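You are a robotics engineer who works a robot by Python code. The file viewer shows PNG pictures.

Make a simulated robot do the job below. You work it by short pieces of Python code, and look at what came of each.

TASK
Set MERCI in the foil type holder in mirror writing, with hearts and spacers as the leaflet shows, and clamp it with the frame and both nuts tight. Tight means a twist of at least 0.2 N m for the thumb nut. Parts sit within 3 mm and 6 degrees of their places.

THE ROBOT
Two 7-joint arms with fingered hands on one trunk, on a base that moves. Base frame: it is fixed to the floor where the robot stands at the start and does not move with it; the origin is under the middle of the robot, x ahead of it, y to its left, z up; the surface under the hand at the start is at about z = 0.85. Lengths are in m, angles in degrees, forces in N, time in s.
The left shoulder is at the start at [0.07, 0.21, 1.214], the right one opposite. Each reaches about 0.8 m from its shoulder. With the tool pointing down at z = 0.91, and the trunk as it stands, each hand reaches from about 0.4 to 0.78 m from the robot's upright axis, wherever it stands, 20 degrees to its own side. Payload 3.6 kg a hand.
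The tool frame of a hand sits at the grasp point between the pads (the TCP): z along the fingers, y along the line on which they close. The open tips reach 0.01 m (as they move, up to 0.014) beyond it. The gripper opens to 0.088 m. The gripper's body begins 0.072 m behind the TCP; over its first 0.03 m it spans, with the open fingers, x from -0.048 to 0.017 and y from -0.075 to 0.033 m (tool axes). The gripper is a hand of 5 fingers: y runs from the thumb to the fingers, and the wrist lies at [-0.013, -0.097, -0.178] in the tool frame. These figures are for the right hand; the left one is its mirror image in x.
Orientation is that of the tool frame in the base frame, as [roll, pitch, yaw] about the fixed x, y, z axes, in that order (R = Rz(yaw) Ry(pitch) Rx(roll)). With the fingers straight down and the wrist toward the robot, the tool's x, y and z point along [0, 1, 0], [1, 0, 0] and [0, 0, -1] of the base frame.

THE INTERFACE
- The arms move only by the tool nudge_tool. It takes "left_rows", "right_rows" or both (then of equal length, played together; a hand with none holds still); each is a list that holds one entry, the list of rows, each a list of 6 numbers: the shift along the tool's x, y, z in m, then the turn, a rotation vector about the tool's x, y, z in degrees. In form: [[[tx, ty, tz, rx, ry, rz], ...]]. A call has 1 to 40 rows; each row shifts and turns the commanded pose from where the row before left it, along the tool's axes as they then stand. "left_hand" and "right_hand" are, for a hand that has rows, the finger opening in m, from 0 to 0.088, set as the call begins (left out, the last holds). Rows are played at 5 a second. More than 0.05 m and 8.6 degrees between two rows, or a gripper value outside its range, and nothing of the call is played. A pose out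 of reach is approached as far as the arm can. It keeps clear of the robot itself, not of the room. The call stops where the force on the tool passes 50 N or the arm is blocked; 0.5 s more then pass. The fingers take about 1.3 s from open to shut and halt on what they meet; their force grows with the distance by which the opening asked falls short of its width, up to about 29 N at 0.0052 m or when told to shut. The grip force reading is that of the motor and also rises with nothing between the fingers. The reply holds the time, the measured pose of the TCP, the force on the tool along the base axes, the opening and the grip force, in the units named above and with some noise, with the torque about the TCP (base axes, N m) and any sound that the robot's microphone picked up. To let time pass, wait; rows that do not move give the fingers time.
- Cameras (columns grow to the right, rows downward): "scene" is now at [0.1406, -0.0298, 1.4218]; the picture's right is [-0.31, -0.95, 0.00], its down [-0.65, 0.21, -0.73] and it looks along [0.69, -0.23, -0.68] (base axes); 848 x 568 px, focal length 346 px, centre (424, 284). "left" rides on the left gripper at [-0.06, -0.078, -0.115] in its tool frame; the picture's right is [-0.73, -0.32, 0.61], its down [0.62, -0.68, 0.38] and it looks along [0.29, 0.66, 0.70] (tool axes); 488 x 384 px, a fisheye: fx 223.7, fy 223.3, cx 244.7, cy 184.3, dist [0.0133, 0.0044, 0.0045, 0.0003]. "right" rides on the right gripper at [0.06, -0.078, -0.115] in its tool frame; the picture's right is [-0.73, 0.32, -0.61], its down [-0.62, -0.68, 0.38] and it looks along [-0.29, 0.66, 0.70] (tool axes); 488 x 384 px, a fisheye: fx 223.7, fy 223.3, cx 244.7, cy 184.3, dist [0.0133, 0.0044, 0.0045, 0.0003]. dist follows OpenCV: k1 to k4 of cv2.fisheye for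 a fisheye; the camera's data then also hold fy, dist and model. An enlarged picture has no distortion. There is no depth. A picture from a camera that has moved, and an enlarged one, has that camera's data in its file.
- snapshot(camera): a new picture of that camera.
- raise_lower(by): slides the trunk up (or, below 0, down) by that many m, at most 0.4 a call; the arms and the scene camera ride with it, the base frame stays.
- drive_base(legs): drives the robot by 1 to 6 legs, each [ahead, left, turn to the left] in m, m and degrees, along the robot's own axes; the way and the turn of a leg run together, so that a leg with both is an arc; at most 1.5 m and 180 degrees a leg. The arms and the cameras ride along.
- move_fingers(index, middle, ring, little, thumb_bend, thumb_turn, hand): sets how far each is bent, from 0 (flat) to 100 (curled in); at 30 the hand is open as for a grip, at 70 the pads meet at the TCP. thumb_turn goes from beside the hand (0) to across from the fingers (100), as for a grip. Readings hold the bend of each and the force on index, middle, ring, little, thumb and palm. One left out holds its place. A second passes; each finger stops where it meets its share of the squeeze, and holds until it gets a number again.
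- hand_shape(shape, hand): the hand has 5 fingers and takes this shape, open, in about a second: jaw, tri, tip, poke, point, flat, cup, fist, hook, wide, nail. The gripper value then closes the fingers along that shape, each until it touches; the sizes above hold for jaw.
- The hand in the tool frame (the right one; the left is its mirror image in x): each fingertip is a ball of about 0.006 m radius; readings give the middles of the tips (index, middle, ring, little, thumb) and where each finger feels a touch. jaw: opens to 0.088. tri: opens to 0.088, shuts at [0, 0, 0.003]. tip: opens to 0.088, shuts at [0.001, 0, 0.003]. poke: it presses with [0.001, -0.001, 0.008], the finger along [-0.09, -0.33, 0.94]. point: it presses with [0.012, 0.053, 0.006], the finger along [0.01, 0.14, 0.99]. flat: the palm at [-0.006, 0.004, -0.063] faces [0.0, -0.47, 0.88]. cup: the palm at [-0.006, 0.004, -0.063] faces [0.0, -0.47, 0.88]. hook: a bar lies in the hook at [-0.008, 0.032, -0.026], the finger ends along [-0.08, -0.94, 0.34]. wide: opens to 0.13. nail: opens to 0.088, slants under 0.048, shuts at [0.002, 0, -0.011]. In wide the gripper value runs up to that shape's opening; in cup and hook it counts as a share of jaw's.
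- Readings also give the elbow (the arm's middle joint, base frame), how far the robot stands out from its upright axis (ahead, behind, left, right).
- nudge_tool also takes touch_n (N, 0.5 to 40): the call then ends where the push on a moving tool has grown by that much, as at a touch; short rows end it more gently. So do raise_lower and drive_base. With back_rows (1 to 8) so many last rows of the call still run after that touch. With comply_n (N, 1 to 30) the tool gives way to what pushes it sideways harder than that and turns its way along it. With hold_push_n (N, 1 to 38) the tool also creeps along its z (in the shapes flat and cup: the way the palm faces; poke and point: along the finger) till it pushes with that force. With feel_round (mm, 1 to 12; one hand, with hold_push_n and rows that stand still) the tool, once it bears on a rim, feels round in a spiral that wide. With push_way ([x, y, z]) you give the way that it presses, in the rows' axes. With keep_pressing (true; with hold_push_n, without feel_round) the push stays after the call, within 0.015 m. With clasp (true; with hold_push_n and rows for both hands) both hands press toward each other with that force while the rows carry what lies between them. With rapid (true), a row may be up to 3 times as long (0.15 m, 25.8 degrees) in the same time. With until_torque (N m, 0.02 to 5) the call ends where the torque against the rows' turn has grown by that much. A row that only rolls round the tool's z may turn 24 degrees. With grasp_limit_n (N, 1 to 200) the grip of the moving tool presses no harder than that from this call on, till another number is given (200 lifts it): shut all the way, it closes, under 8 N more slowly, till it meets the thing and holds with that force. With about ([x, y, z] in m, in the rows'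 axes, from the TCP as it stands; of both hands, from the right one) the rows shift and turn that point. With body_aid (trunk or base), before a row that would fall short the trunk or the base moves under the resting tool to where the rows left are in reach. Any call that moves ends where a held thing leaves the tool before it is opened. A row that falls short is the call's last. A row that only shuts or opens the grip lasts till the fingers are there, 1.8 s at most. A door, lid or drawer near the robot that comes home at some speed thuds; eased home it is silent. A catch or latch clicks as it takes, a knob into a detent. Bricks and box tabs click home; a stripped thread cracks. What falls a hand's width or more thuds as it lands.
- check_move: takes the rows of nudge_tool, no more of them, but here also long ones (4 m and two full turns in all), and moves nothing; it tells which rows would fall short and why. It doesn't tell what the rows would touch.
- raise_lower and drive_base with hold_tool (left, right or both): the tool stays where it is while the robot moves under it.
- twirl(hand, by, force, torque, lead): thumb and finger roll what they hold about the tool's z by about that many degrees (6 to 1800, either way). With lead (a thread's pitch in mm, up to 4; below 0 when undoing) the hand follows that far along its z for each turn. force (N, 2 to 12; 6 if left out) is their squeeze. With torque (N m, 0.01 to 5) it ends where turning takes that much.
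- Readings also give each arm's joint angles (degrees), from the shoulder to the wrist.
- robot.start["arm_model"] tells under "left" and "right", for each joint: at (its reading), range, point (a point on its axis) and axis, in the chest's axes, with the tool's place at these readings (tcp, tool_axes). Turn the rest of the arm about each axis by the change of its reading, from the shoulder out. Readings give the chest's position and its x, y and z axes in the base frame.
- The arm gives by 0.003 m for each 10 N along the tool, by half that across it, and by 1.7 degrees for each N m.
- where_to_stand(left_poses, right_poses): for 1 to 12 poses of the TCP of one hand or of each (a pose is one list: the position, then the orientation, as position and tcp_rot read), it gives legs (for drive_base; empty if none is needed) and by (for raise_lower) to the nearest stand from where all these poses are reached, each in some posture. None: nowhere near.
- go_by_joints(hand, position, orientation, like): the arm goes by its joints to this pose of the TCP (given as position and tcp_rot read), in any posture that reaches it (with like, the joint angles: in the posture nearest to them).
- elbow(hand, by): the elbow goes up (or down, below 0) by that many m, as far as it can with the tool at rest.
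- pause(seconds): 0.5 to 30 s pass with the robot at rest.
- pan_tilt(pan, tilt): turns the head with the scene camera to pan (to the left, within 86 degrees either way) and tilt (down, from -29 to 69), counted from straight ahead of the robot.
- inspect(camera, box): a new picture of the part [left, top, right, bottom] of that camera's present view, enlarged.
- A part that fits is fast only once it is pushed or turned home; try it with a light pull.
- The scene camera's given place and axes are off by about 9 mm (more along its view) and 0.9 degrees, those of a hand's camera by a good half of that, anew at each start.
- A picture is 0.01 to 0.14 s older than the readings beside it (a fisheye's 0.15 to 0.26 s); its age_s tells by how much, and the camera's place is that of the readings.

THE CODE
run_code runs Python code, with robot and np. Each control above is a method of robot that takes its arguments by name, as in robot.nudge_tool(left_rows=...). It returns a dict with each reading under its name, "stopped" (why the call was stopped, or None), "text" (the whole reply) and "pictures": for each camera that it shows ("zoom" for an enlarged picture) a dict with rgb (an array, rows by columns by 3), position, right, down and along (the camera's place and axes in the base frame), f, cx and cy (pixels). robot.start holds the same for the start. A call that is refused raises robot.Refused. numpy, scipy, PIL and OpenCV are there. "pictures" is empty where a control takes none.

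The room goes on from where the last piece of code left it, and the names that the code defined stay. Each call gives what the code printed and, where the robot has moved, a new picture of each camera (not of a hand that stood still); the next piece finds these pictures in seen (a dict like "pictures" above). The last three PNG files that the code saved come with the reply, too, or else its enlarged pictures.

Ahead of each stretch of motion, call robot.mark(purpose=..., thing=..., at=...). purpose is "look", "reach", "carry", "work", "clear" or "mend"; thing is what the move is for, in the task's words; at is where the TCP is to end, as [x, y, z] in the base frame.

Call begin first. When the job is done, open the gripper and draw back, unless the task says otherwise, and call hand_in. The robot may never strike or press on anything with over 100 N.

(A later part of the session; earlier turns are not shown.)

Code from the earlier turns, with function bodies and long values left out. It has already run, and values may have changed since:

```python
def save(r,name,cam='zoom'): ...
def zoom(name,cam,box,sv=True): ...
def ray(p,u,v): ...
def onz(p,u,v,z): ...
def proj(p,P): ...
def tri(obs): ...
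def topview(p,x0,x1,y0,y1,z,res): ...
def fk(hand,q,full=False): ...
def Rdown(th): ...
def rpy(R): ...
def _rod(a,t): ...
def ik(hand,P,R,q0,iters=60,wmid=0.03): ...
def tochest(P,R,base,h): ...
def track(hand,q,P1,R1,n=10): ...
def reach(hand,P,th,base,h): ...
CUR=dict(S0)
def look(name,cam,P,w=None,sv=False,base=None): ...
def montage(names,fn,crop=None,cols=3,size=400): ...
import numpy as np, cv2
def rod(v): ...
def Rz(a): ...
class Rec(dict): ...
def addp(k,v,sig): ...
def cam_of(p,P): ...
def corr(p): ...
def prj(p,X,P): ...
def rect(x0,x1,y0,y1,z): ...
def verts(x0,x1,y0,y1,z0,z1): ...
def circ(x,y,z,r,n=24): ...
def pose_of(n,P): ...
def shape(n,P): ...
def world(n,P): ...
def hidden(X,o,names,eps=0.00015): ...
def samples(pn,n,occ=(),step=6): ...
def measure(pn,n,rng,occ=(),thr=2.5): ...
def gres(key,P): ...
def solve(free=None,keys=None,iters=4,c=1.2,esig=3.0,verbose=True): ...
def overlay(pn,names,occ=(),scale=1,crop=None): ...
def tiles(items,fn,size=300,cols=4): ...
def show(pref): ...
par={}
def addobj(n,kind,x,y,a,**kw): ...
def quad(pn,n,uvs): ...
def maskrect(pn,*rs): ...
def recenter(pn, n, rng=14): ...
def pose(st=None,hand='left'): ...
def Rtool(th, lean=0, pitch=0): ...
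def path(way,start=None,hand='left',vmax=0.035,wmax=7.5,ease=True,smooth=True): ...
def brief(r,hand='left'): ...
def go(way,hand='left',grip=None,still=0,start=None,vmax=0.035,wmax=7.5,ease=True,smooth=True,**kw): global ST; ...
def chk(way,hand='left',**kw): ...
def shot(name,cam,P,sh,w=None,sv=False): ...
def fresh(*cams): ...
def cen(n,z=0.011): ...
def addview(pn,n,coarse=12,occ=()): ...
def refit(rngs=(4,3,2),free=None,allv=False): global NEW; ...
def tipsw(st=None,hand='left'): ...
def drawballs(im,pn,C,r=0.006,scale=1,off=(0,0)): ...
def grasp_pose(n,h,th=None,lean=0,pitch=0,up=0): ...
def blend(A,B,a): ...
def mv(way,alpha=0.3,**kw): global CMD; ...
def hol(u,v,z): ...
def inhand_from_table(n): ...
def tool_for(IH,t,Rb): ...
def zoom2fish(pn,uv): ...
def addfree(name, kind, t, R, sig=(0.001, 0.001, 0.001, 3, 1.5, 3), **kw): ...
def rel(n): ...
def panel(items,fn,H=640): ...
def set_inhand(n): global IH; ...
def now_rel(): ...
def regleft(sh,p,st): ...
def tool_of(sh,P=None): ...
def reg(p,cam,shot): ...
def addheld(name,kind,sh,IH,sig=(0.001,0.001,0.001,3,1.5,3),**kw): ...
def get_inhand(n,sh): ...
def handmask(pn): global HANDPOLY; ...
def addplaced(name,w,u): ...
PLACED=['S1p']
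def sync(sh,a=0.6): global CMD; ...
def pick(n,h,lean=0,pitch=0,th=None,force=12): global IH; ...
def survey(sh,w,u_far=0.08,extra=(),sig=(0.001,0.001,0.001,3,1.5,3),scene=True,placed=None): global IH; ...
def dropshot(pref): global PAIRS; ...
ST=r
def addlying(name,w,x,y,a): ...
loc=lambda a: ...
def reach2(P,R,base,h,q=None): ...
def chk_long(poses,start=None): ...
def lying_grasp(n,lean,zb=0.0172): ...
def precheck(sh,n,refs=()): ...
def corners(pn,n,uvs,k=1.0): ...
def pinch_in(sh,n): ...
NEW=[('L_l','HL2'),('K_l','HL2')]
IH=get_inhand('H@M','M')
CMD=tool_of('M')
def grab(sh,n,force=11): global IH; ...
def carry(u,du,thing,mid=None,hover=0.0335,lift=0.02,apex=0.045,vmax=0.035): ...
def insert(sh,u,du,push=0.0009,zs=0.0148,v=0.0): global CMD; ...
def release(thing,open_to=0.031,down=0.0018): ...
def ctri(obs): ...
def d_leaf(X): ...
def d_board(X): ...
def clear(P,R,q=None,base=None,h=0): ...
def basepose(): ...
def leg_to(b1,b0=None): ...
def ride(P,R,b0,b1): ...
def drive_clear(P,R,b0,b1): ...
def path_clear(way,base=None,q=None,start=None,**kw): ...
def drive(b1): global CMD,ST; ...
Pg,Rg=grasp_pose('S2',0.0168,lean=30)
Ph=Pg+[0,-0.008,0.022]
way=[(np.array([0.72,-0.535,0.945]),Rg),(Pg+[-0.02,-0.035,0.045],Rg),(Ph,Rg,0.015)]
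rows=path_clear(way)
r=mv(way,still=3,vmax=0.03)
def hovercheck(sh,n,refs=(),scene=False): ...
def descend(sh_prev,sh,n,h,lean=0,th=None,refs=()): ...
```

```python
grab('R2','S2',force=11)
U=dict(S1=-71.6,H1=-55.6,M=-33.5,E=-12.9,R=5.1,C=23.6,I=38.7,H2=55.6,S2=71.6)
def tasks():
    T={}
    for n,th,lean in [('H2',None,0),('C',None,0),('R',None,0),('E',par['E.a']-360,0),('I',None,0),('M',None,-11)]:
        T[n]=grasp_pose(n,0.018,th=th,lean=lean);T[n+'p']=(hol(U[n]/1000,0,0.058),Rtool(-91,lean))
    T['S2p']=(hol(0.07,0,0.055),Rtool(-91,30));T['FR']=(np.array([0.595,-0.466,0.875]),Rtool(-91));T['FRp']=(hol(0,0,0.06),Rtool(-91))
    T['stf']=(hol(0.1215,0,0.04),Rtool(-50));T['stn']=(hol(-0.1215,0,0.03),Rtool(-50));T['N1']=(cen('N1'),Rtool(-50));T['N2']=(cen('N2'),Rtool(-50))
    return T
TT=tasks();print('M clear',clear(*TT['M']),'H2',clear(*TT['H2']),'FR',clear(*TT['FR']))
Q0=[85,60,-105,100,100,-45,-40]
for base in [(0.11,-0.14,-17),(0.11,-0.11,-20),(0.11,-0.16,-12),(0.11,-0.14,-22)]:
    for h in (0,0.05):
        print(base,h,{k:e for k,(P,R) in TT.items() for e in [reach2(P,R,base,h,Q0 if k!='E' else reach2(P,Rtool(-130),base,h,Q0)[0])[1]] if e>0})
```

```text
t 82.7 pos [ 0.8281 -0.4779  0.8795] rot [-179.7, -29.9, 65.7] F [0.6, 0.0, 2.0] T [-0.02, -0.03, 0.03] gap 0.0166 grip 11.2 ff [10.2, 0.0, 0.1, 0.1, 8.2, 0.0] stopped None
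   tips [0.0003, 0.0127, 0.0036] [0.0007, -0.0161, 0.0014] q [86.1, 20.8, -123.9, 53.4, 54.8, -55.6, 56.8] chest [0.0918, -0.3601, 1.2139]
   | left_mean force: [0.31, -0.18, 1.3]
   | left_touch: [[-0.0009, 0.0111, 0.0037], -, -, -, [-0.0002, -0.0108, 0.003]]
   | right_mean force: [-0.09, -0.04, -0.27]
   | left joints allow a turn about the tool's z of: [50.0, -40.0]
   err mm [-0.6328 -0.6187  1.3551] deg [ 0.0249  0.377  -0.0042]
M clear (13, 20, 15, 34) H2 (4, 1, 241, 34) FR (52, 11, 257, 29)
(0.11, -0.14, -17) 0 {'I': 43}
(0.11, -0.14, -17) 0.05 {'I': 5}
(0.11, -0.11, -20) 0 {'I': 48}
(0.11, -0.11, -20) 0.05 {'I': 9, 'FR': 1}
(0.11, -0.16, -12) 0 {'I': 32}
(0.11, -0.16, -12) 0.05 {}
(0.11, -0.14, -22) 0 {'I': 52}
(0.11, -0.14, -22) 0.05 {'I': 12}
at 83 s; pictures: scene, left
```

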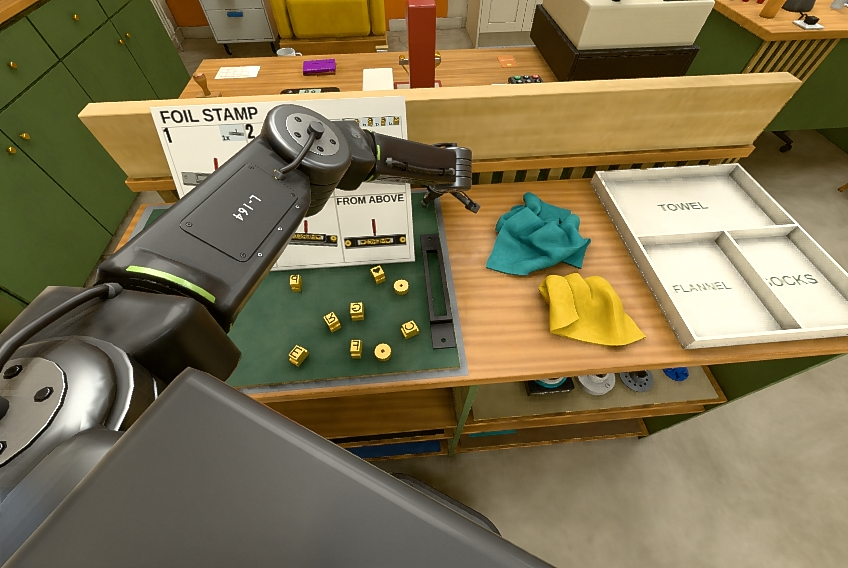

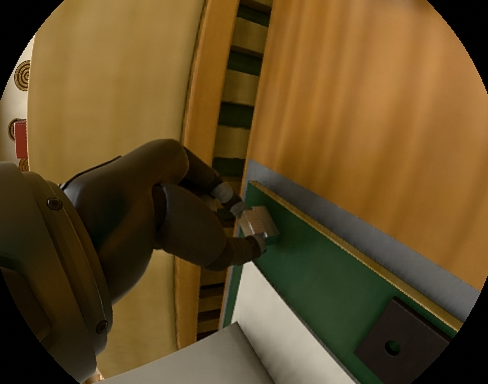

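```python
BW=(0.11,-0.16,-12)
robot.mark(purpose="carry", thing="second spacer", at=list(tool_for(IH,hol(0.0716,0,0.012),Rz(par['HO.a']-90))[0]))
P0,R0=CMD[0].copy(),CMD[1].copy()
Pd,Rd=np.array([0.575,-0.42,0.955]),Rtool(-60,30)
way=[(P0+[0,-0.003,0.016],None,0.01),(P0+[-0.025,-0.035,0.045],None,0.025),(np.array([0.71,-0.53,0.945]),None),(np.array([0.62,-0.49,0.955]),Rtool(-42,30)),(Pd,Rd)]
rows=path_clear(way);print(robot.check_move(left_rows=[rows])['text'][:60],drive_clear(Pd,Rd,basepose(),BW),ride(Pd,Rd,basepose(),BW)[0])
r=mv(way,vmax=0.03);assert not r['stopped'] and r['left_finger_gap']>0.013
r=drive(BW);assert not r['stopped'] and r['left_finger_gap']>0.013
Rb=Rz(par['HO.a']-90);Pt,Rt=tool_for(IH,hol(0.0716-0.003,0,0.031),Rb)
way=[(np.array([0.66,0.06,0.95]),blend(CMD,(Pt,Rt),0.75)[1]),(Pt+[-0.012,0,0.014],Rt),(Pt,Rt,0.01)]
rows=path_clear(way);print(robot.check_move(left_rows=[rows])['text'][:200])
```

```text
rows 13 min leaflet/board/mat [27 41 34] ik err 0 q end [ 111.   48. -137.  137.   26.  -71.   72.]
every row is in reach
left fingertips at the last pose, as n [98, 89, 83, 78, 76, 75, 76, 79, 84] [ 0.5881 -0.0526  0.955 ]
t 86.2 pos [ 0.5751 -0.4205  0.9565] rot [-179.7, -29.8, 29.9] F [-0.5, -1.1, 0.2] T [-0.04, 0.0, -0.04] gap 0.0155 grip 4.4 ff [5.5, 0.0, 0.1, 0.1, 5.1, 0.0] stopped None
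   tips [0.0003, 0.0127, 0.0036] [0.0007, -0.0161, 0.0014] q [110.5, 48.3, -137.0, 137.6, 25.8, -71.2, 71.5] chest [0.0917, -0.3599, 1.2156]
   | left_touch: [[-0.0001, 0.0103, 0.0041], -, -, -, [0.0003, -0.0108, 0.003]]
   | left joints allow a turn about the tool's z of: [160.0, -10.0]
   err mm [ 0.1 -0.5  1.5] deg [0.1255 0.3031 0.0495]
t 88.6 pos [ 0.5867 -0.0513  0.9553] rot [-179.6, -29.8, 50.1] F [-0.1, -1.0, 0.2] T [0.05, 0.02, 0.01] gap 0.016 grip 5.1 ff [5.3, 0.1, 0.0, 0.0, 5.2, 0.1] stopped None
   tips [0.0003, 0.0127, 0.0036] [0.0007, -0.0161, 0.0014] q [110.5, 48.3, -137.0, 137.7, 25.9, -71.3, 71.5] chest [0.1144, -0.1619, 1.2159]
   | left_touch: [[-0.0002, 0.0106, 0.0042], -, -, -, [0.0001, -0.0103, 0.0026]]
base (0.1116, -0.1592, -12.0)
rows 11 min leaflet/board/mat [ 51 146  60] ik err 0 q end [  90.   66. -118.   77.  149.  -33. -117.]
every row is in reach
left fingertips at the last pose, as now bent (base frame): [[0.758, 0.087, 0.908], [0.738, 0.104, 0.955], [0.747, 0.105, 0.967], [0.753, 0.106, 0.976], [0.757, 0.115, 0.908]]
at 89 s; pictures: scene, right, left
```

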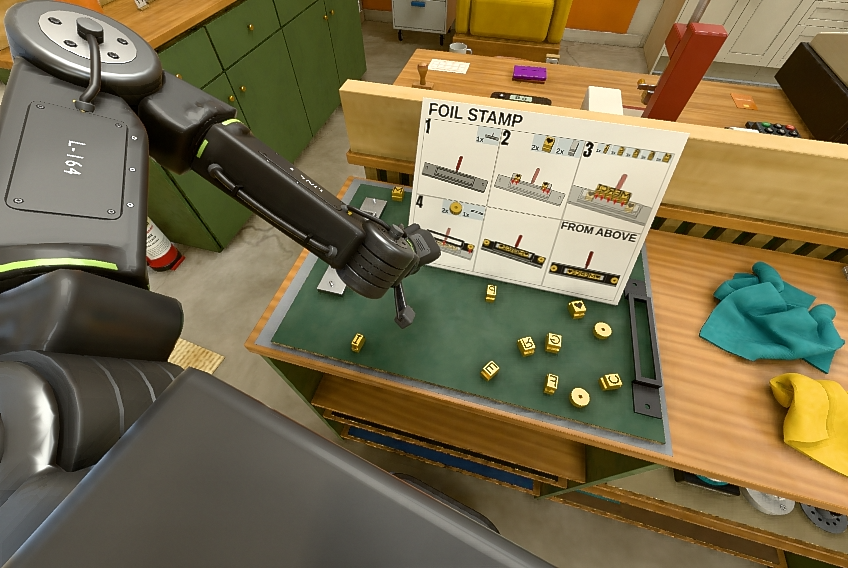

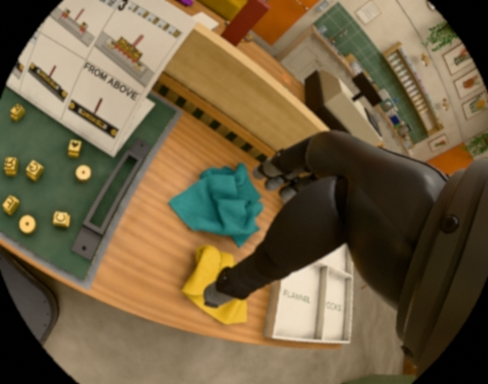

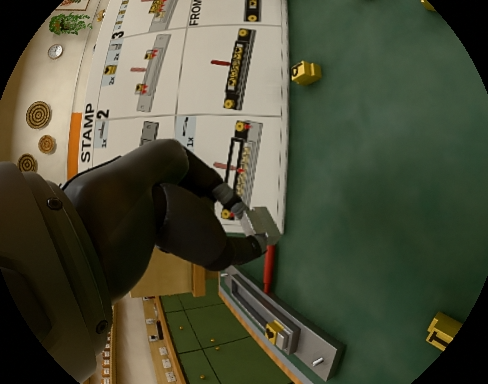

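```python
r=mv(way,still=3,vmax=0.03);assert not r['stopped'] and r['left_finger_gap']>0.013
_survey=survey
def survey(sh,w,views=(-0.10,0.0),extra=(),sig=(0.0012,0.0012,0.0012,4,1.5,3),placed=(),scene=True,coarse=12):
    global IH
    fresh('left','scene');regleft(sh,CUR['left'],ST);n=w+'@'+sh
    addheld(n,'block',sh,IH,w=w,sig=sig);s=sh+'_'
    shot(s+'lb','left',cen(n,0.005),sh);shot(s+'sb','scene',cen(n,0.0),sh);names=[]
    for i,u in enumerate(views): shot(s+'l%d'%i,'left',hol(u,0,0.018),sh);names.append('l%d'%i)
    for a in ['lb','sb']+names: handmask(s+a)
    for a in names+(['sb'] if scene else []): addview(s+a,'HO',coarse if a[0]=='l' else 5,occ=[n]+PLACED)
    for m in extra: shot(s+'l'+m,'left',cen(m),sh);handmask(s+'l'+m);addview(s+'l'+m,m,12)
    loc=lambda k:k.startswith(sh+'_') or k.startswith(n) or k.startswith('HO.') or any(k.startswith(p+'.') for p in placed)
    refit(free=loc)
    addview(s+'lb','HO',3,occ=[n]+PLACED);addview(s+'lb',n,14,occ=['HO']+PLACED)
    if scene: addview(s+'sb',n,5,occ=['HO']+PLACED)
    for p in placed:
        for a in ['lb']+(['sb'] if scene else []): addview(s+a,p,2,occ=['HO',n]+[q for q in PLACED if q!=p])
    refit(rngs=(6,4,3,2),free=loc)
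    IH=get_inhand(n,sh);print('IH',IH[0]*1000,rpy(IH[1]));print('held',rel(n));print('tool-CMD',(tool_of(sh)[0]-CMD[0])*1000,'tool-read',(tool_of(sh)[0]-pose()[0])*1000)
    for p in placed: print(p,rel(p))
    panel([(s+'lb',[n,'HO']+PLACED,None),(s+'sb',[n,'HO']+PLACED,[274,134,574,434])],'t1.png',H=560)
survey('T','S',views=(-0.06,0.01,0.12),scene=False)
```

```text
t 92.6 pos [0.758  0.1004 0.9096] rot [179.7, -30.1, -0.5] F [0.3, 1.0, -0.5] T [0.01, -0.02, 0.01] gap 0.0164 grip 5.3 ff [4.6, 0.1, 0.0, 0.1, 4.6, 0.1] stopped None
   tips [-0.0002, 0.0136, 0.003] [-0.0003, -0.0152, 0.0022] q [83.5, 66.7, -108.7, 76.5, 141.7, -34.7, -113.0] chest [0.1138, -0.1601, 1.2164]
   | left_mean force: [0.4, -0.02, -0.11]
   | left_touch: [[-0.0006, 0.01, 0.0029], -, -, -, [-0.0002, -0.0107, 0.0032]]
   | right_mean force: [-0.1, 0.01, 0.08]
   | left joints allow a turn about the tool's z of: [140.0, -80.0]
   err mm [2.5571 0.5835 0.626 ] deg [-0.1205 -0.0457  0.1421]
T_l0 HO [ 8.9 -8.  10. ]; T_l1 HO [14.1 -3.   0. ]; T_l2 HO [ 8.3 -4.   3. ]; 
fit {'T_l0:HO': (132, 0.32), 'T_l1:HO': (128, 0.37), 'T_l2:HO': (123, 0.61)}
T_lb HO [ 7.9 -2.   1. ]; T_lb S@T [ 8.9 14.  -5. ]; 
fit {'T_lb:HO': (124, 0.7), 'T_lb:S@T': (133, 0.32)}
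IH [-9.7159 -0.6844 17.7202] [151.4429   0.1158  88.5563]
held (array([68.7919,  0.7937, 30.1338]), array([ -1.5257,   1.0415, -88.4524]))
tool-CMD [0.2016 0.3533 0.6464] tool-read [-1.5884 -0.0552  0.2081]
at 93 s; pictures: scene, left, t1.png
```

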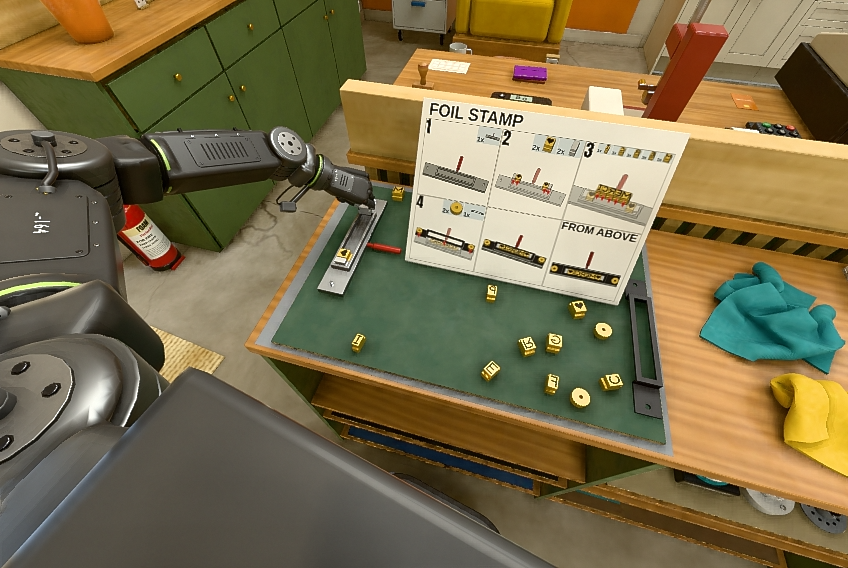

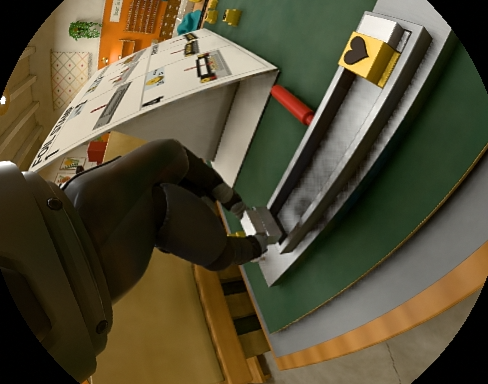

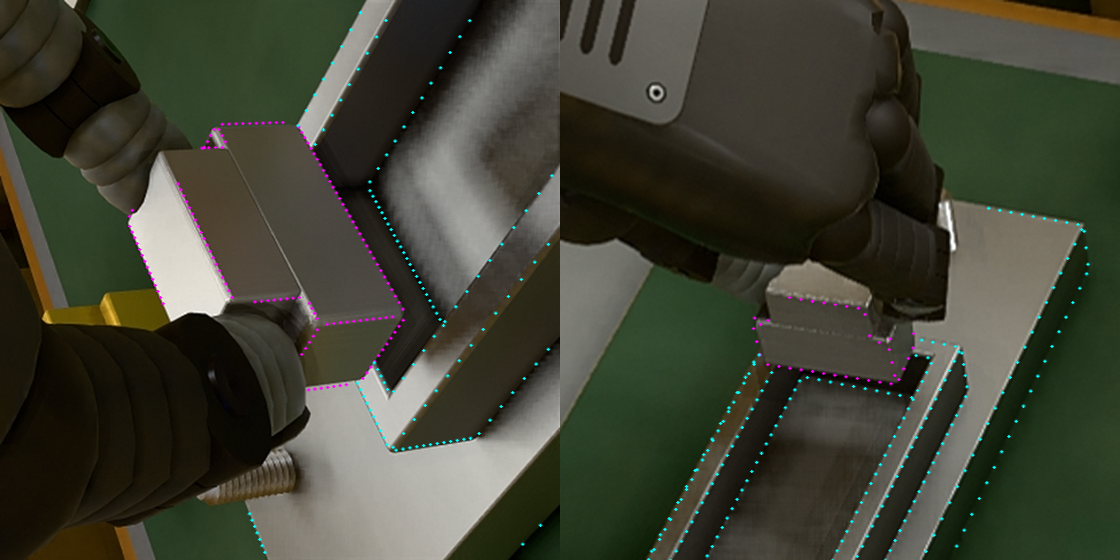

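```python
def addscene(sh,n,placed=()):
    global IH
    s=sh+'_';loc=lambda k:k.startswith(sh+'_') or k.startswith(n) or any(k.startswith(p+'.') for p in placed)
    addview(s+'sb','HO',5,occ=[n]+PLACED);refit(free=loc);addview(s+'sb',n,5,occ=['HO']+PLACED);NEW.extend([(s+'lb',n),(s+'lb','HO')]);refit(rngs=(4,3,2),free=loc)
    IH=get_inhand(n,sh);print('IH',IH[0]*1000,rpy(IH[1]));print('held',rel(n))
addscene('T','S@T')
panel([('T_lb',['S@T','HO'],None),('T_sb',['S@T','HO'],[324,184,524,384])],'t1.png',H=480)
r=insert('T',0.0716,-0.0028,zs=0.0155)
```

```text
T_sb HO [12.6  0.  -1. ]; 
fit {'T_sb:HO': (381, 0.24)}
T_sb S@T [13.1  1.   1. ]; 
fit {'T_sb:S@T': (33, 0.3), 'T_lb:S@T': (133, 0.36), 'T_lb:HO': (124, 0.71)}
IH [-9.6425 -0.5142 17.9566] [151.3172   0.1793  88.5549]
held (array([68.9661,  0.6095, 29.9513]), array([ -1.404 ,   1.1   , -88.4836]))
t 94.2 pos [0.7563 0.0987 0.8987] rot [-178.9, -28.9, -2.8] F [-0.2, -1.1, 0.3] T [0.01, -0.03, 0.01] gap 0.0151 grip 6.2 ff [6.3, 0.0, 0.0, 0.0, 5.8, 0.1] stopped stopped in row 6 (left hand): the force on the tool changed by as much as was asked; the commanded pose now lies on the row's line, as far along as the tool got
   tips [-0.001, 0.0135, 0.004] [0.0, -0.0153, 0.0033] q [82.0, 65.0, -108.3, 74.1, 141.5, -36.5, -113.9] chest [0.1139, -0.1602, 1.2164]
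   | left_touch: [[-0.0006, 0.01, 0.0045], -, -, -, [0.0003, -0.0113, 0.0028]]
   | left joints allow a turn about the tool's z of: [130.0, -80.0]
   | stopped in row 6 (left hand): the force on the tool changed by as much as was asked; the commanded pose now lies on the row's line, as far along as the tool got
   err mm [-4.0936 -0.5583  3.3608] deg [ 0.1029 -0.237  -0.0102]
   block in holder [68.5013 -0.5972 18.8633] tilt [-0.235  -0.1073] yaw -90.01
at 94 s; pictures: scene, left, t1.png
```

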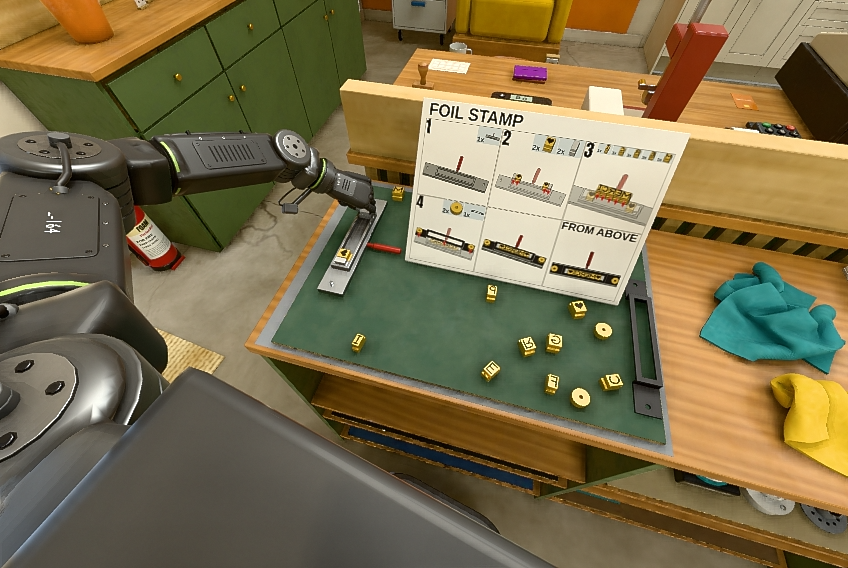

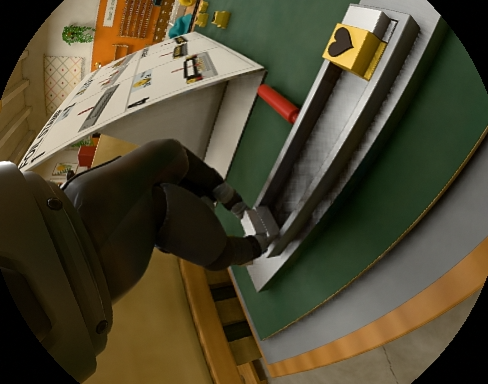

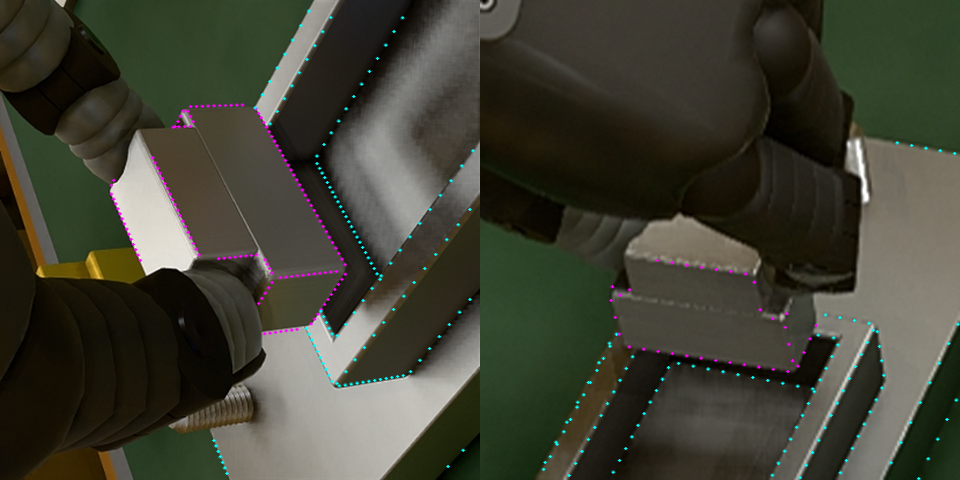

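```python
survey('U','S',views=(-0.06,0.01,0.12),scene=True)
```

```text
U_l0 HO [ 9.2 -5.  -4. ]; U_l1 HO [ 13.1  -3.  -12. ]; U_l2 HO [ 8.9 -6.   0. ]; U_sb HO [12.8  0.   0. ]; 
fit {'U_l0:HO': (136, 0.22), 'U_l1:HO': (111, 0.22), 'U_l2:HO': (95, 0.34), 'U_sb:HO': (379, 0.25)}
U_lb HO [ 7.2 -2.   2. ]; U_lb S@U [10.4  1.   2. ]; U_sb S@U [13.5 -2.   0. ]; 
fit {'U_lb:HO': (107, 0.62), 'U_lb:S@U': (105, 0.28), 'U_sb:S@U': (29, 0.08)}
IH [-9.9582 -1.1951 17.7317] [150.6055  -0.1185  89.591 ]
held (array([68.2527,  0.4546, 17.5876]), array([  0.5646,  -0.8999, -90.705 ]))
tool-CMD [ 0.1632  0.3508 -1.3323] tool-read [ 0.1632  0.3508 -1.3323]
at 94 s; pictures: t1.png
```

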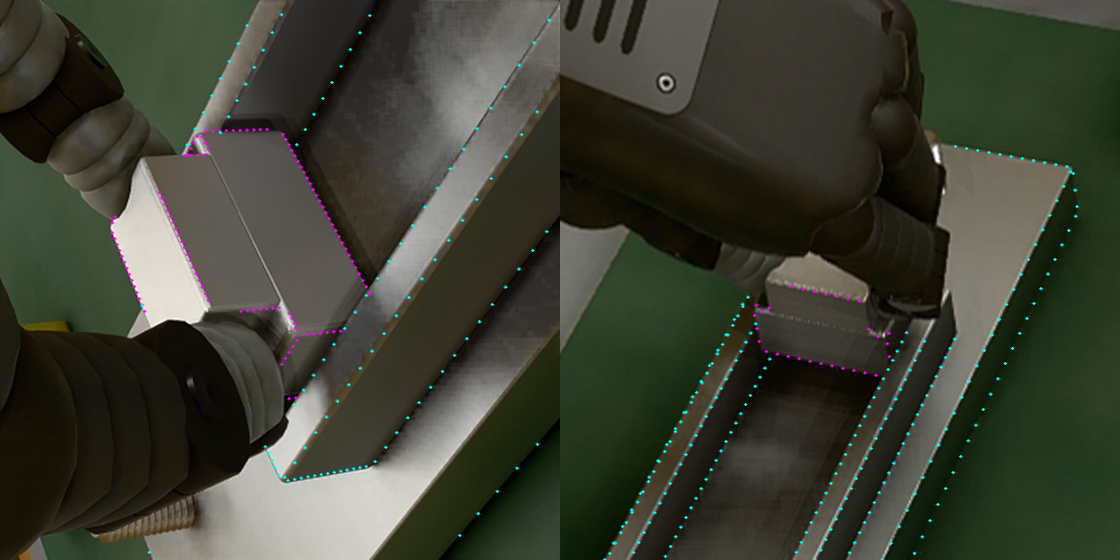

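```python
CMD=tool_of('U');Rb=Rz(par['HO.a']-90)
C=tool_for(IH,hol(0.0724,0.0001,0.0155),Rb)
r=mv([(C[0],C[1],0.0012)],still=3,touch_n=3,alpha=0);now_rel()
survey('V','S',views=(-0.06,0.01,0.12),scene=True)
```

```text
t 96.0 pos [0.7585 0.0995 0.896 ] rot [179.9, -29.5, -1.6] F [0.2, -0.6, 0.7] T [-0.01, 0.0, 0.03] gap 0.0151 grip 5.3 ff [5.0, 0.1, 0.0, 0.0, 4.8, 0.0] stopped None
   tips [-0.001, 0.0135, 0.004] [0.0, -0.0153, 0.0033] q [80.3, 64.7, -106.8, 73.2, 143.1, -35.9, -115.7] chest [0.1137, -0.1602, 1.2164]
   | left_mean force: [-0.11, 0.15, 0.17]
   | left_touch: [[-0.0002, 0.0102, 0.0041], -, -, -, [-0.0003, -0.0115, 0.003]]
   | right_mean force: [0.1, 0.44, -0.02]
   | left joints allow a turn about the tool's z of: [130.0, -80.0]
   err mm [-1.9239  0.5598  0.6976] deg [-0.1874 -0.1003 -0.1541]
   block in holder [70.506   0.5574 16.1938] tilt [-0.1036  0.1856] yaw -90.15
V_l0 HO [ 9.1 -3.  -2. ]; V_l1 HO [13.8 -5.  -2. ]; V_l2 HO [ 8.2 -7.   4. ]; V_sb HO [12.8  0.   0. ]; 
fit {'V_l0:HO': (137, 0.26), 'V_l1:HO': (106, 0.34), 'V_l2:HO': (84, 0.39), 'V_sb:HO': (379, 0.26)}
V_lb HO [ 7.1 -2.   1. ]; V_lb S@V [10.7  1.   2. ]; V_sb S@V [13.4 -1.   0. ]; 
fit {'V_lb:HO': (103, 0.43), 'V_lb:S@V': (100, 0.22), 'V_sb:S@V': (26, 0.14)}
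IH [-10.0092  -1.5325  17.8462] [150.2403  -0.7666  89.7676]
held (array([71.0453,  0.2629, 14.708 ]), array([  0.3483,  -0.5337, -89.975 ]))
tool-CMD [-1.3799 -0.1071 -0.6647] tool-read [ 0.544  -0.6669 -1.3623]
at 96 s; pictures: scene, left, t1.png
```

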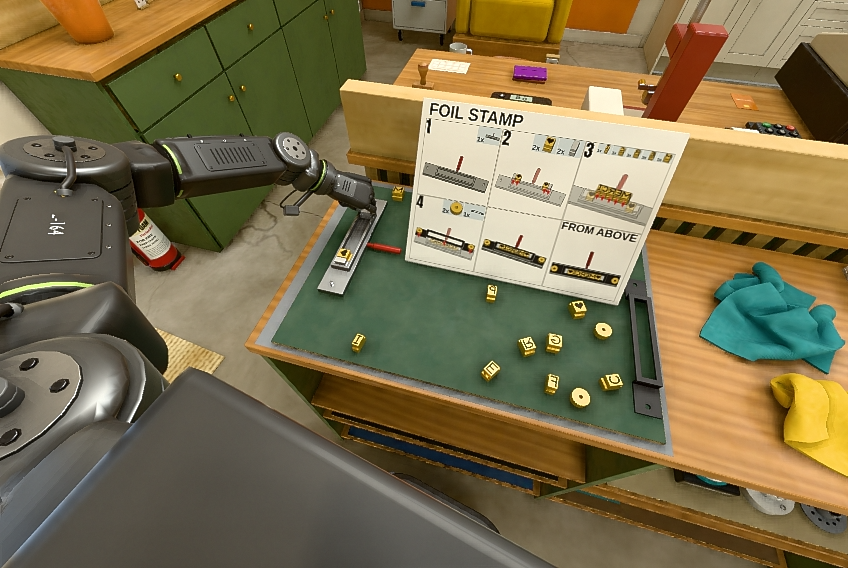

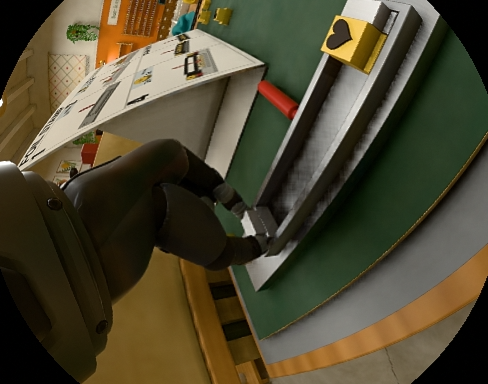

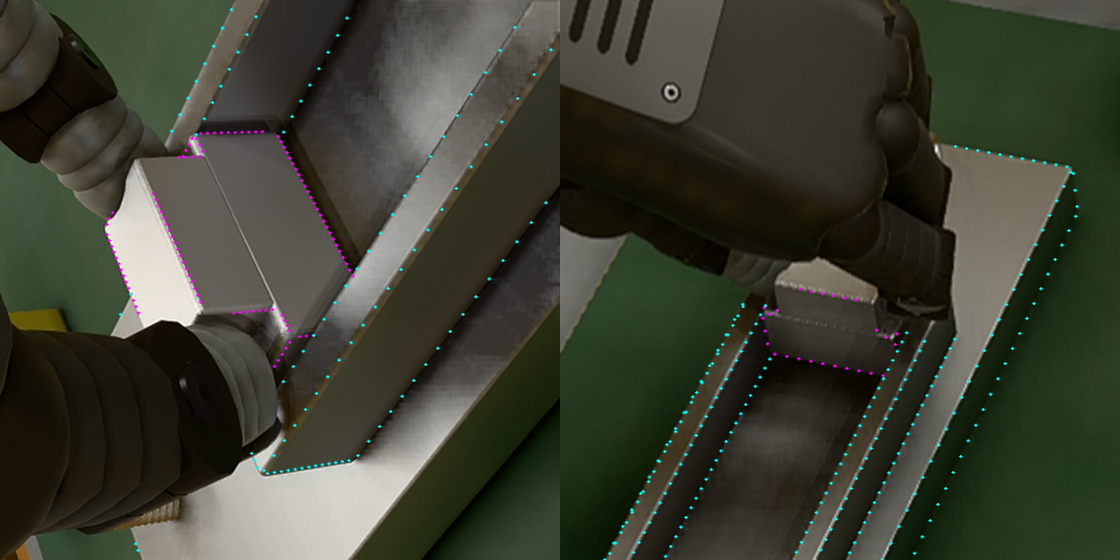

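```python
r=mv([(CMD[0]+[0.0006,0,-0.0005],None,0.001)],touch_n=2.0,alpha=0)
robot.mark(purpose="clear", thing="second spacer", at=list(CMD[0]+[0,0,0.025]))
r=mv([],grip=0.030,still=1)
sync('V',0.5)
addplaced('S2p','S',0.0714);PLACED.append('S2p')
Pg,Rg=grasp_pose('H2',0.018);P0=CMD[0].copy()
robot.mark(purpose="reach", thing="second heart", at=list(Pg))
way=[(P0+[0,0,0.02],None,0.012),(np.array([0.68,0.075,0.945]),Rtool(-72,20)),(np.array([0.60,-0.04,0.95]),Rtool(-42,8)),(np.array([0.595,-0.26,0.935]),Rtool(5,0)),(Pg+[-0.004,0,0.022],Rg,0.025)]
rows=path_clear(way);t=robot.check_move(left_rows=[rows])['text'];print(t[:200]);assert t.startswith('every')
r=mv(way,still=3);assert not r['stopped']
hovercheck('W1','H2',refs=['N1']);
shot('W1_s','scene',hol(0.06,0,0.02),'W1');addview('W1_s','HO',5,occ=PLACED);addview('W1_s','S2p',3,occ=['HO']);refit(free=lambda a:a.startswith('W1_s') or a.startswith('S2p'));print(rel('S2p'))
panel([('W1_l',['H2'],None),('W1_s',['HO','S2p'],[324,154,524,354])],'t1.png',H=400)
```

```text
t 96.8 pos [0.7603 0.0989 0.8952] rot [179.9, -29.5, -1.6] F [-0.5, 0.0, 1.2] T [0.01, -0.02, -0.02] gap 0.0151 grip 5.2 ff [6.3, 0.0, 0.0, 0.0, 4.9, 0.0] stopped None
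   tips [-0.001, 0.0135, 0.004] [-0.0007, -0.0161, 0.0029] q [80.1, 64.5, -106.7, 72.8, 143.3, -36.1, -115.9] chest [0.1134, -0.1602, 1.2165]
   | left_touch: [[-0.0011, 0.011, 0.0056], -, -, -, [-0.0003, -0.0108, 0.0033]]
   | left joints allow a turn about the tool's z of: [130.0, -80.0]
   err mm [-0.7239 -0.0402  0.3976] deg [-0.1874 -0.1003 -0.1541]
t 98.3 pos [0.7597 0.0987 0.8941] rot [180.0, -29.4, -1.5] F [0.4, 0.3, -0.2] T [-0.03, -0.02, 0.0] gap 0.0309 grip 0.0 ff [0.0, 0.1, 0.0, 0.0, 0.0, 0.0] stopped None
   tips [0.0003, 0.0223, 0.0024] [0.0002, -0.0222, 0.0029] q [80.0, 64.5, -106.7, 72.8, 143.3, -36.0, -115.9] chest [0.1138, -0.1601, 1.2164]
   | left_mean force: [-0.23, 0.38, 0.61]
   | right_mean force: [0.06, 0.18, 0.08]
   | left joints allow a turn about the tool's z of: [130.0, -80.0]
   err mm [-1.3239 -0.2402 -0.7024] deg [-0.0976 -0.0029 -0.0049]
rows 21 min leaflet/board/mat [ 18 141  53] ik err 0 q end [  91.  -13. -121.   68.   69.  -79.  122.]
every row is in reach
left fingertips at the last pose, as now bent (base frame): [[0.642, -0.348, 0.899], [0.616, -0.35, 0.942], [0.608, -0.338, 0.949], [0.604, -0.329, 0.955], [0.601, -0.364, 0.9]]
t 104.1 pos [ 0.6217 -0.3553  0.9012] rot [-179.8, 0.0, 111.1] F [-1.6, 0.3, 0.7] T [-0.01, 0.03, 0.02] gap 0.0308 grip 0.0 ff [0.0, 0.0, 0.0, 0.1, 0.0, 0.0] stopped None
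   tips [0.0003, 0.0223, 0.0024] [0.0002, -0.0222, 0.0029] q [89.7, -11.1, -117.0, 69.1, 65.4, -81.5, 121.4] chest [0.114, -0.1623, 1.2167]
   | left_mean force: [0.08, -0.12, -0.18]
   | right_mean force: [-0.06, 0.03, 0.01]
   | left joints allow a turn about the tool's z of: [80.0, -20.0]
   err mm [-0.1619  0.8654 -1.1679] deg [-0.0726  0.1864 -0.351 ]
W1_l H2 [13.8  6.   2. ]; W1_lN1 N1 [14.7  7.   2. ]; 
fit {'W1_l:H2': (186, 0.44), 'W1_lN1:N1': (165, 0.45)}
H2.x=625.43(0.07)  H2.y=-356.26(0.07)  H2.a=21.52(0.32)
pinch centre in block (up,width,height) mm [-3.2804  2.6013 40.4454] pinch line [ 1.     -0.0077 -0.003 ] tool-CMD [-0.0075  1.009   0.7945] tool-read [0.1058 0.4032 1.612 ]
W1_s HO [ 0.9 -4.   3. ]; W1_s S2p [ 0.3 -2.   3. ]; 
fit {'W1_s:HO': (21, 0.84)}
(array([71.3762, -0.0907, 12.232 ]), array([ -0.0003,  -0.0049, -90.    ]))
at 104 s; pictures: scene, left, t1.png
```

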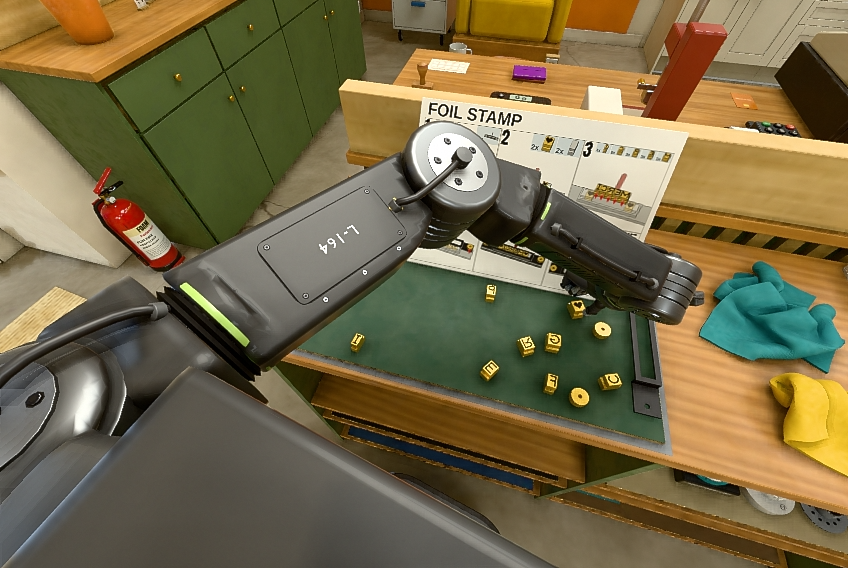

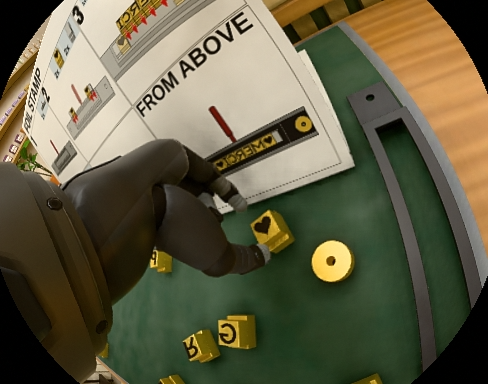

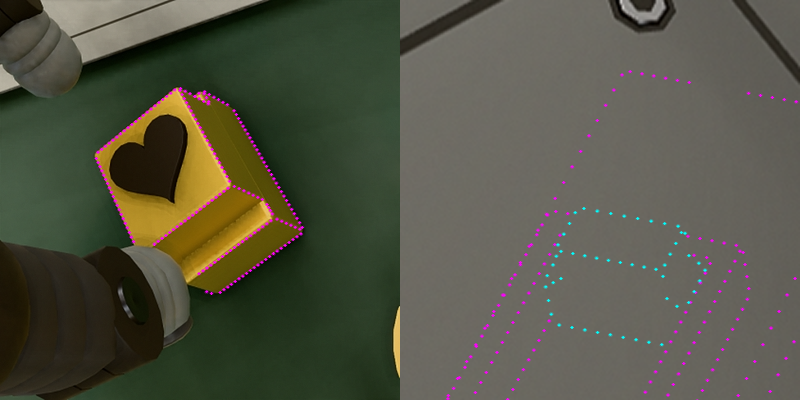

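```python
dropshot('W1_s')
c=descend('W1','W2','H2',0.0176,refs=['N1'])
```

```text
t 106.1 pos [ 0.6262 -0.3577  0.8801] rot [179.8, -0.1, 111.7] F [-0.3, 0.6, 0.4] T [0.03, -0.01, 0.0] gap 0.0308 grip 0.0 ff [0.0, 0.0, 0.0, 0.0, 0.1, 0.1] stopped None
   tips [0.0003, 0.0223, 0.0024] [0.0002, -0.0222, 0.0029] q [85.8, -12.0, -116.9, 65.2, 62.3, -81.1, 120.8] chest [0.113, -0.1625, 1.2146]
   | left_mean force: [-0.09, 0.0, -0.33]
   | right_mean force: [-0.09, 0.26, -0.46]
   | left joints allow a turn about the tool's z of: [80.0, -20.0]
   err mm [ 0.3981 -1.5883  0.1321] deg [ 0.1666 -0.1491  0.1756]
W2_l H2 [12.4 10.   3. ]; W2_lN1 N1 [ 9.5 12.   5. ]; 
fit {'W2_l:H2': (179, 0.56), 'W2_lN1:N1': (195, 0.38)}
H2.x=625.41(0.05)  H2.y=-356.24(0.05)  H2.a=21.54(0.26)
pinch centre in block (up,width,height) mm [ 0.5534  0.1809 17.8133] pinch line [1.     0.0019 0.0041] tool-CMD [0.3844 0.5378 0.2017] tool-read [0.0261 1.9672 0.0828]
at 106 s; pictures: scene, left, t1.png
```

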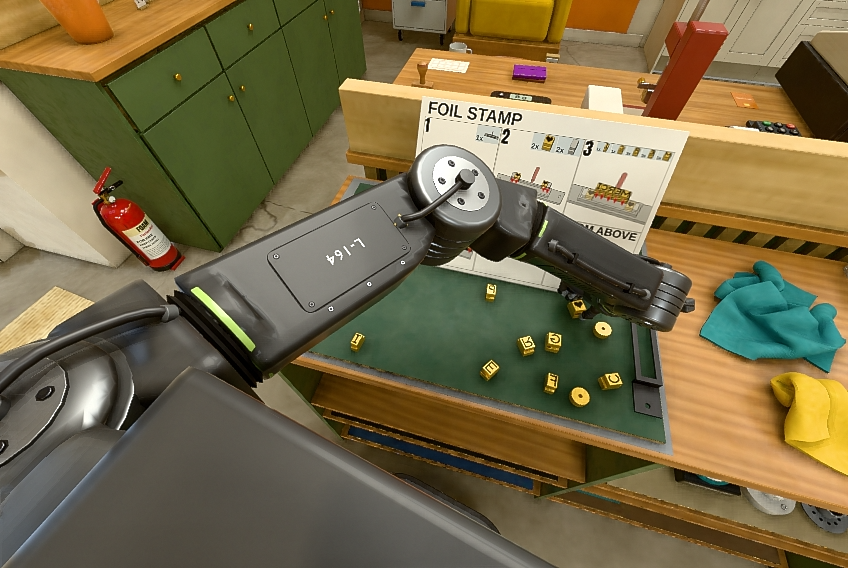

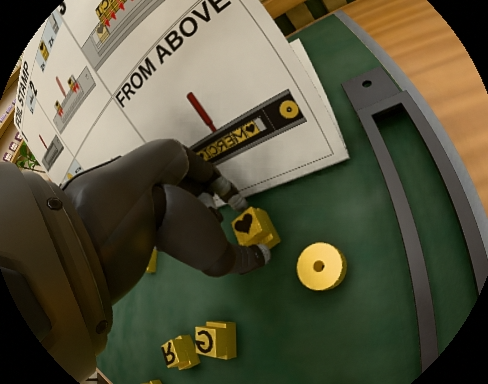

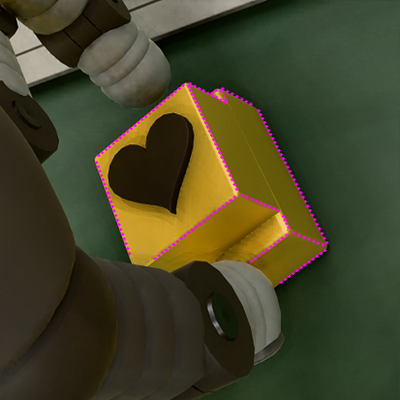

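```python
def carry2(u,du,thing,mids,hover=0.0345,lift=0.022,vmax=0.035,lift_off=(0,0)):
    Rb=Rz(par['HO.a']-90);Pt,Rt=tool_for(IH,hol(u+du,0,hover),Rb)
    robot.mark(purpose="carry", thing=thing, at=list(tool_for(IH,hol(u,0,0.012),Rb)[0]))
    P0=CMD[0].copy();d=(np.array(mids[-1][0])-Pt)*[1,1,0];d/=np.linalg.norm(d)
    way=[(P0+[lift_off[0],lift_off[1],lift],None,0.012)]+[(np.array(p),R) for p,R in mids]+[(Pt+d*0.008+[0,0,0.013],Rt),(Pt,Rt,0.01)]
    rows=path_clear(way,vmax=vmax);t=robot.check_move(left_rows=[rows])['text']
    if not t.startswith('every'): print(t[:700]);raise RuntimeError('reach')
    r=mv(way,still=3,vmax=vmax);assert not r['stopped'] and r['left_finger_gap']>0.013;return r
grab('W2','H2')
carry2(0.0556,-0.003,'second heart',[([0.595,-0.26,0.935],Rtool(2)),([0.60,-0.04,0.945],Rtool(-45)),([0.68,0.08,0.94],Rtool(-80))],lift_off=(-0.002,0))
survey('X','H',views=(-0.06,0.0,0.12),placed=['S2p'])
```

```text
t 107.8 pos [ 0.6263 -0.3575  0.8802] rot [179.8, -0.1, 111.7] F [-0.5, 1.1, 0.1] T [0.02, 0.01, 0.01] gap 0.0164 grip 10.7 ff [11.4, 0.0, 0.0, 0.1, 10.8, 0.1] stopped None
   tips [-0.0006, 0.0134, 0.0031] [0.0003, -0.0151, 0.0019] q [85.8, -12.0, -116.9, 65.2, 62.3, -81.1, 120.8] chest [0.113, -0.1624, 1.2146]
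   | left_mean force: [-0.05, 0.08, 0.19]
   | left_touch: [[-0.001, 0.0096, 0.0045], -, -, -, [0.0005, -0.0105, 0.0028]]
   | right_mean force: [0.1, 0.05, -0.13]
   | left joints allow a turn about the tool's z of: [80.0, -20.0]
   err mm [ 0.2276 -1.5521  0.0979] deg [ 0.0421 -0.0383  0.0904]
rows 20 min leaflet/board/mat [  8 124  42] ik err 0 q end [  89.   50. -120.   49.  152.  -68. -100.]
t 113.5 pos [0.7392 0.099  0.9124] rot [179.5, -0.2, -0.7] F [-0.4, 0.3, -0.5] T [0.02, -0.04, -0.03] gap 0.0165 grip 11.0 ff [9.9, 0.0, 0.0, 0.0, 9.9, 0.0] stopped None
   tips [-0.0006, 0.0134, 0.0031] [-0.0015, -0.0146, 0.0021] q [82.4, 52.4, -104.7, 50.3, 139.8, -70.2, -96.0] chest [0.1136, -0.16, 1.2166]
   | left_mean force: [-0.09, -0.17, -0.73]
   | left_touch: [[-0.0003, 0.0098, 0.0024], -, -, -, [-0.0011, -0.0109, 0.0023]]
   | right_mean force: [-0.15, -0.03, 0.07]
   | left joints allow a turn about the tool's z of: [10.0, -50.0]
   err mm [-1.6428 -0.4972 -2.2828] deg [-0.2663 -0.0779  0.2696]
X_l0 HO [10.4 -5.  -2. ]; X_l1 HO [13.7 -1.  -6. ]; X_l2 HO [13.1 -4.  -2. ]; X_sb HO [12.4  0.   0. ]; 
fit {'X_l0:HO': (180, 0.33), 'X_l1:HO': (158, 0.4), 'X_l2:HO': (88, 0.18), 'X_sb:HO': (376, 0.22)}
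X_lb HO [10.7 -2.   1. ]; X_lb H@X [13.3  7.  -3. ]; X_sb H@X [14.2 -2.   1. ]; X_lb S2p [10.9 -1.   2. ]; X_sb S2p [ 6.3 -1.   1. ]; 
fit {'X_lb:HO': (111, 0.36), 'X_lb:H@X': (153, 0.24), 'X_sb:H@X': (45, 0.31), 'X_lb:S2p': (38, 0.47), 'X_sb:S2p': (7, 0.78)}
IH [-1.486  -1.6018 20.3805] [179.3819  -0.4213  89.7674]
held (array([49.5762,  0.3912, 32.5125]), array([  0.4496,   0.0951, -89.4669]))
tool-CMD [-1.2745  0.104  -1.6193] tool-read [-0.1246  0.452  -0.0214]
S2p (array([71.5748,  0.3935, 12.2292]), array([ -0.0074,   0.0139, -90.141 ]))
at 113 s; pictures: scene, left, t1.png
```

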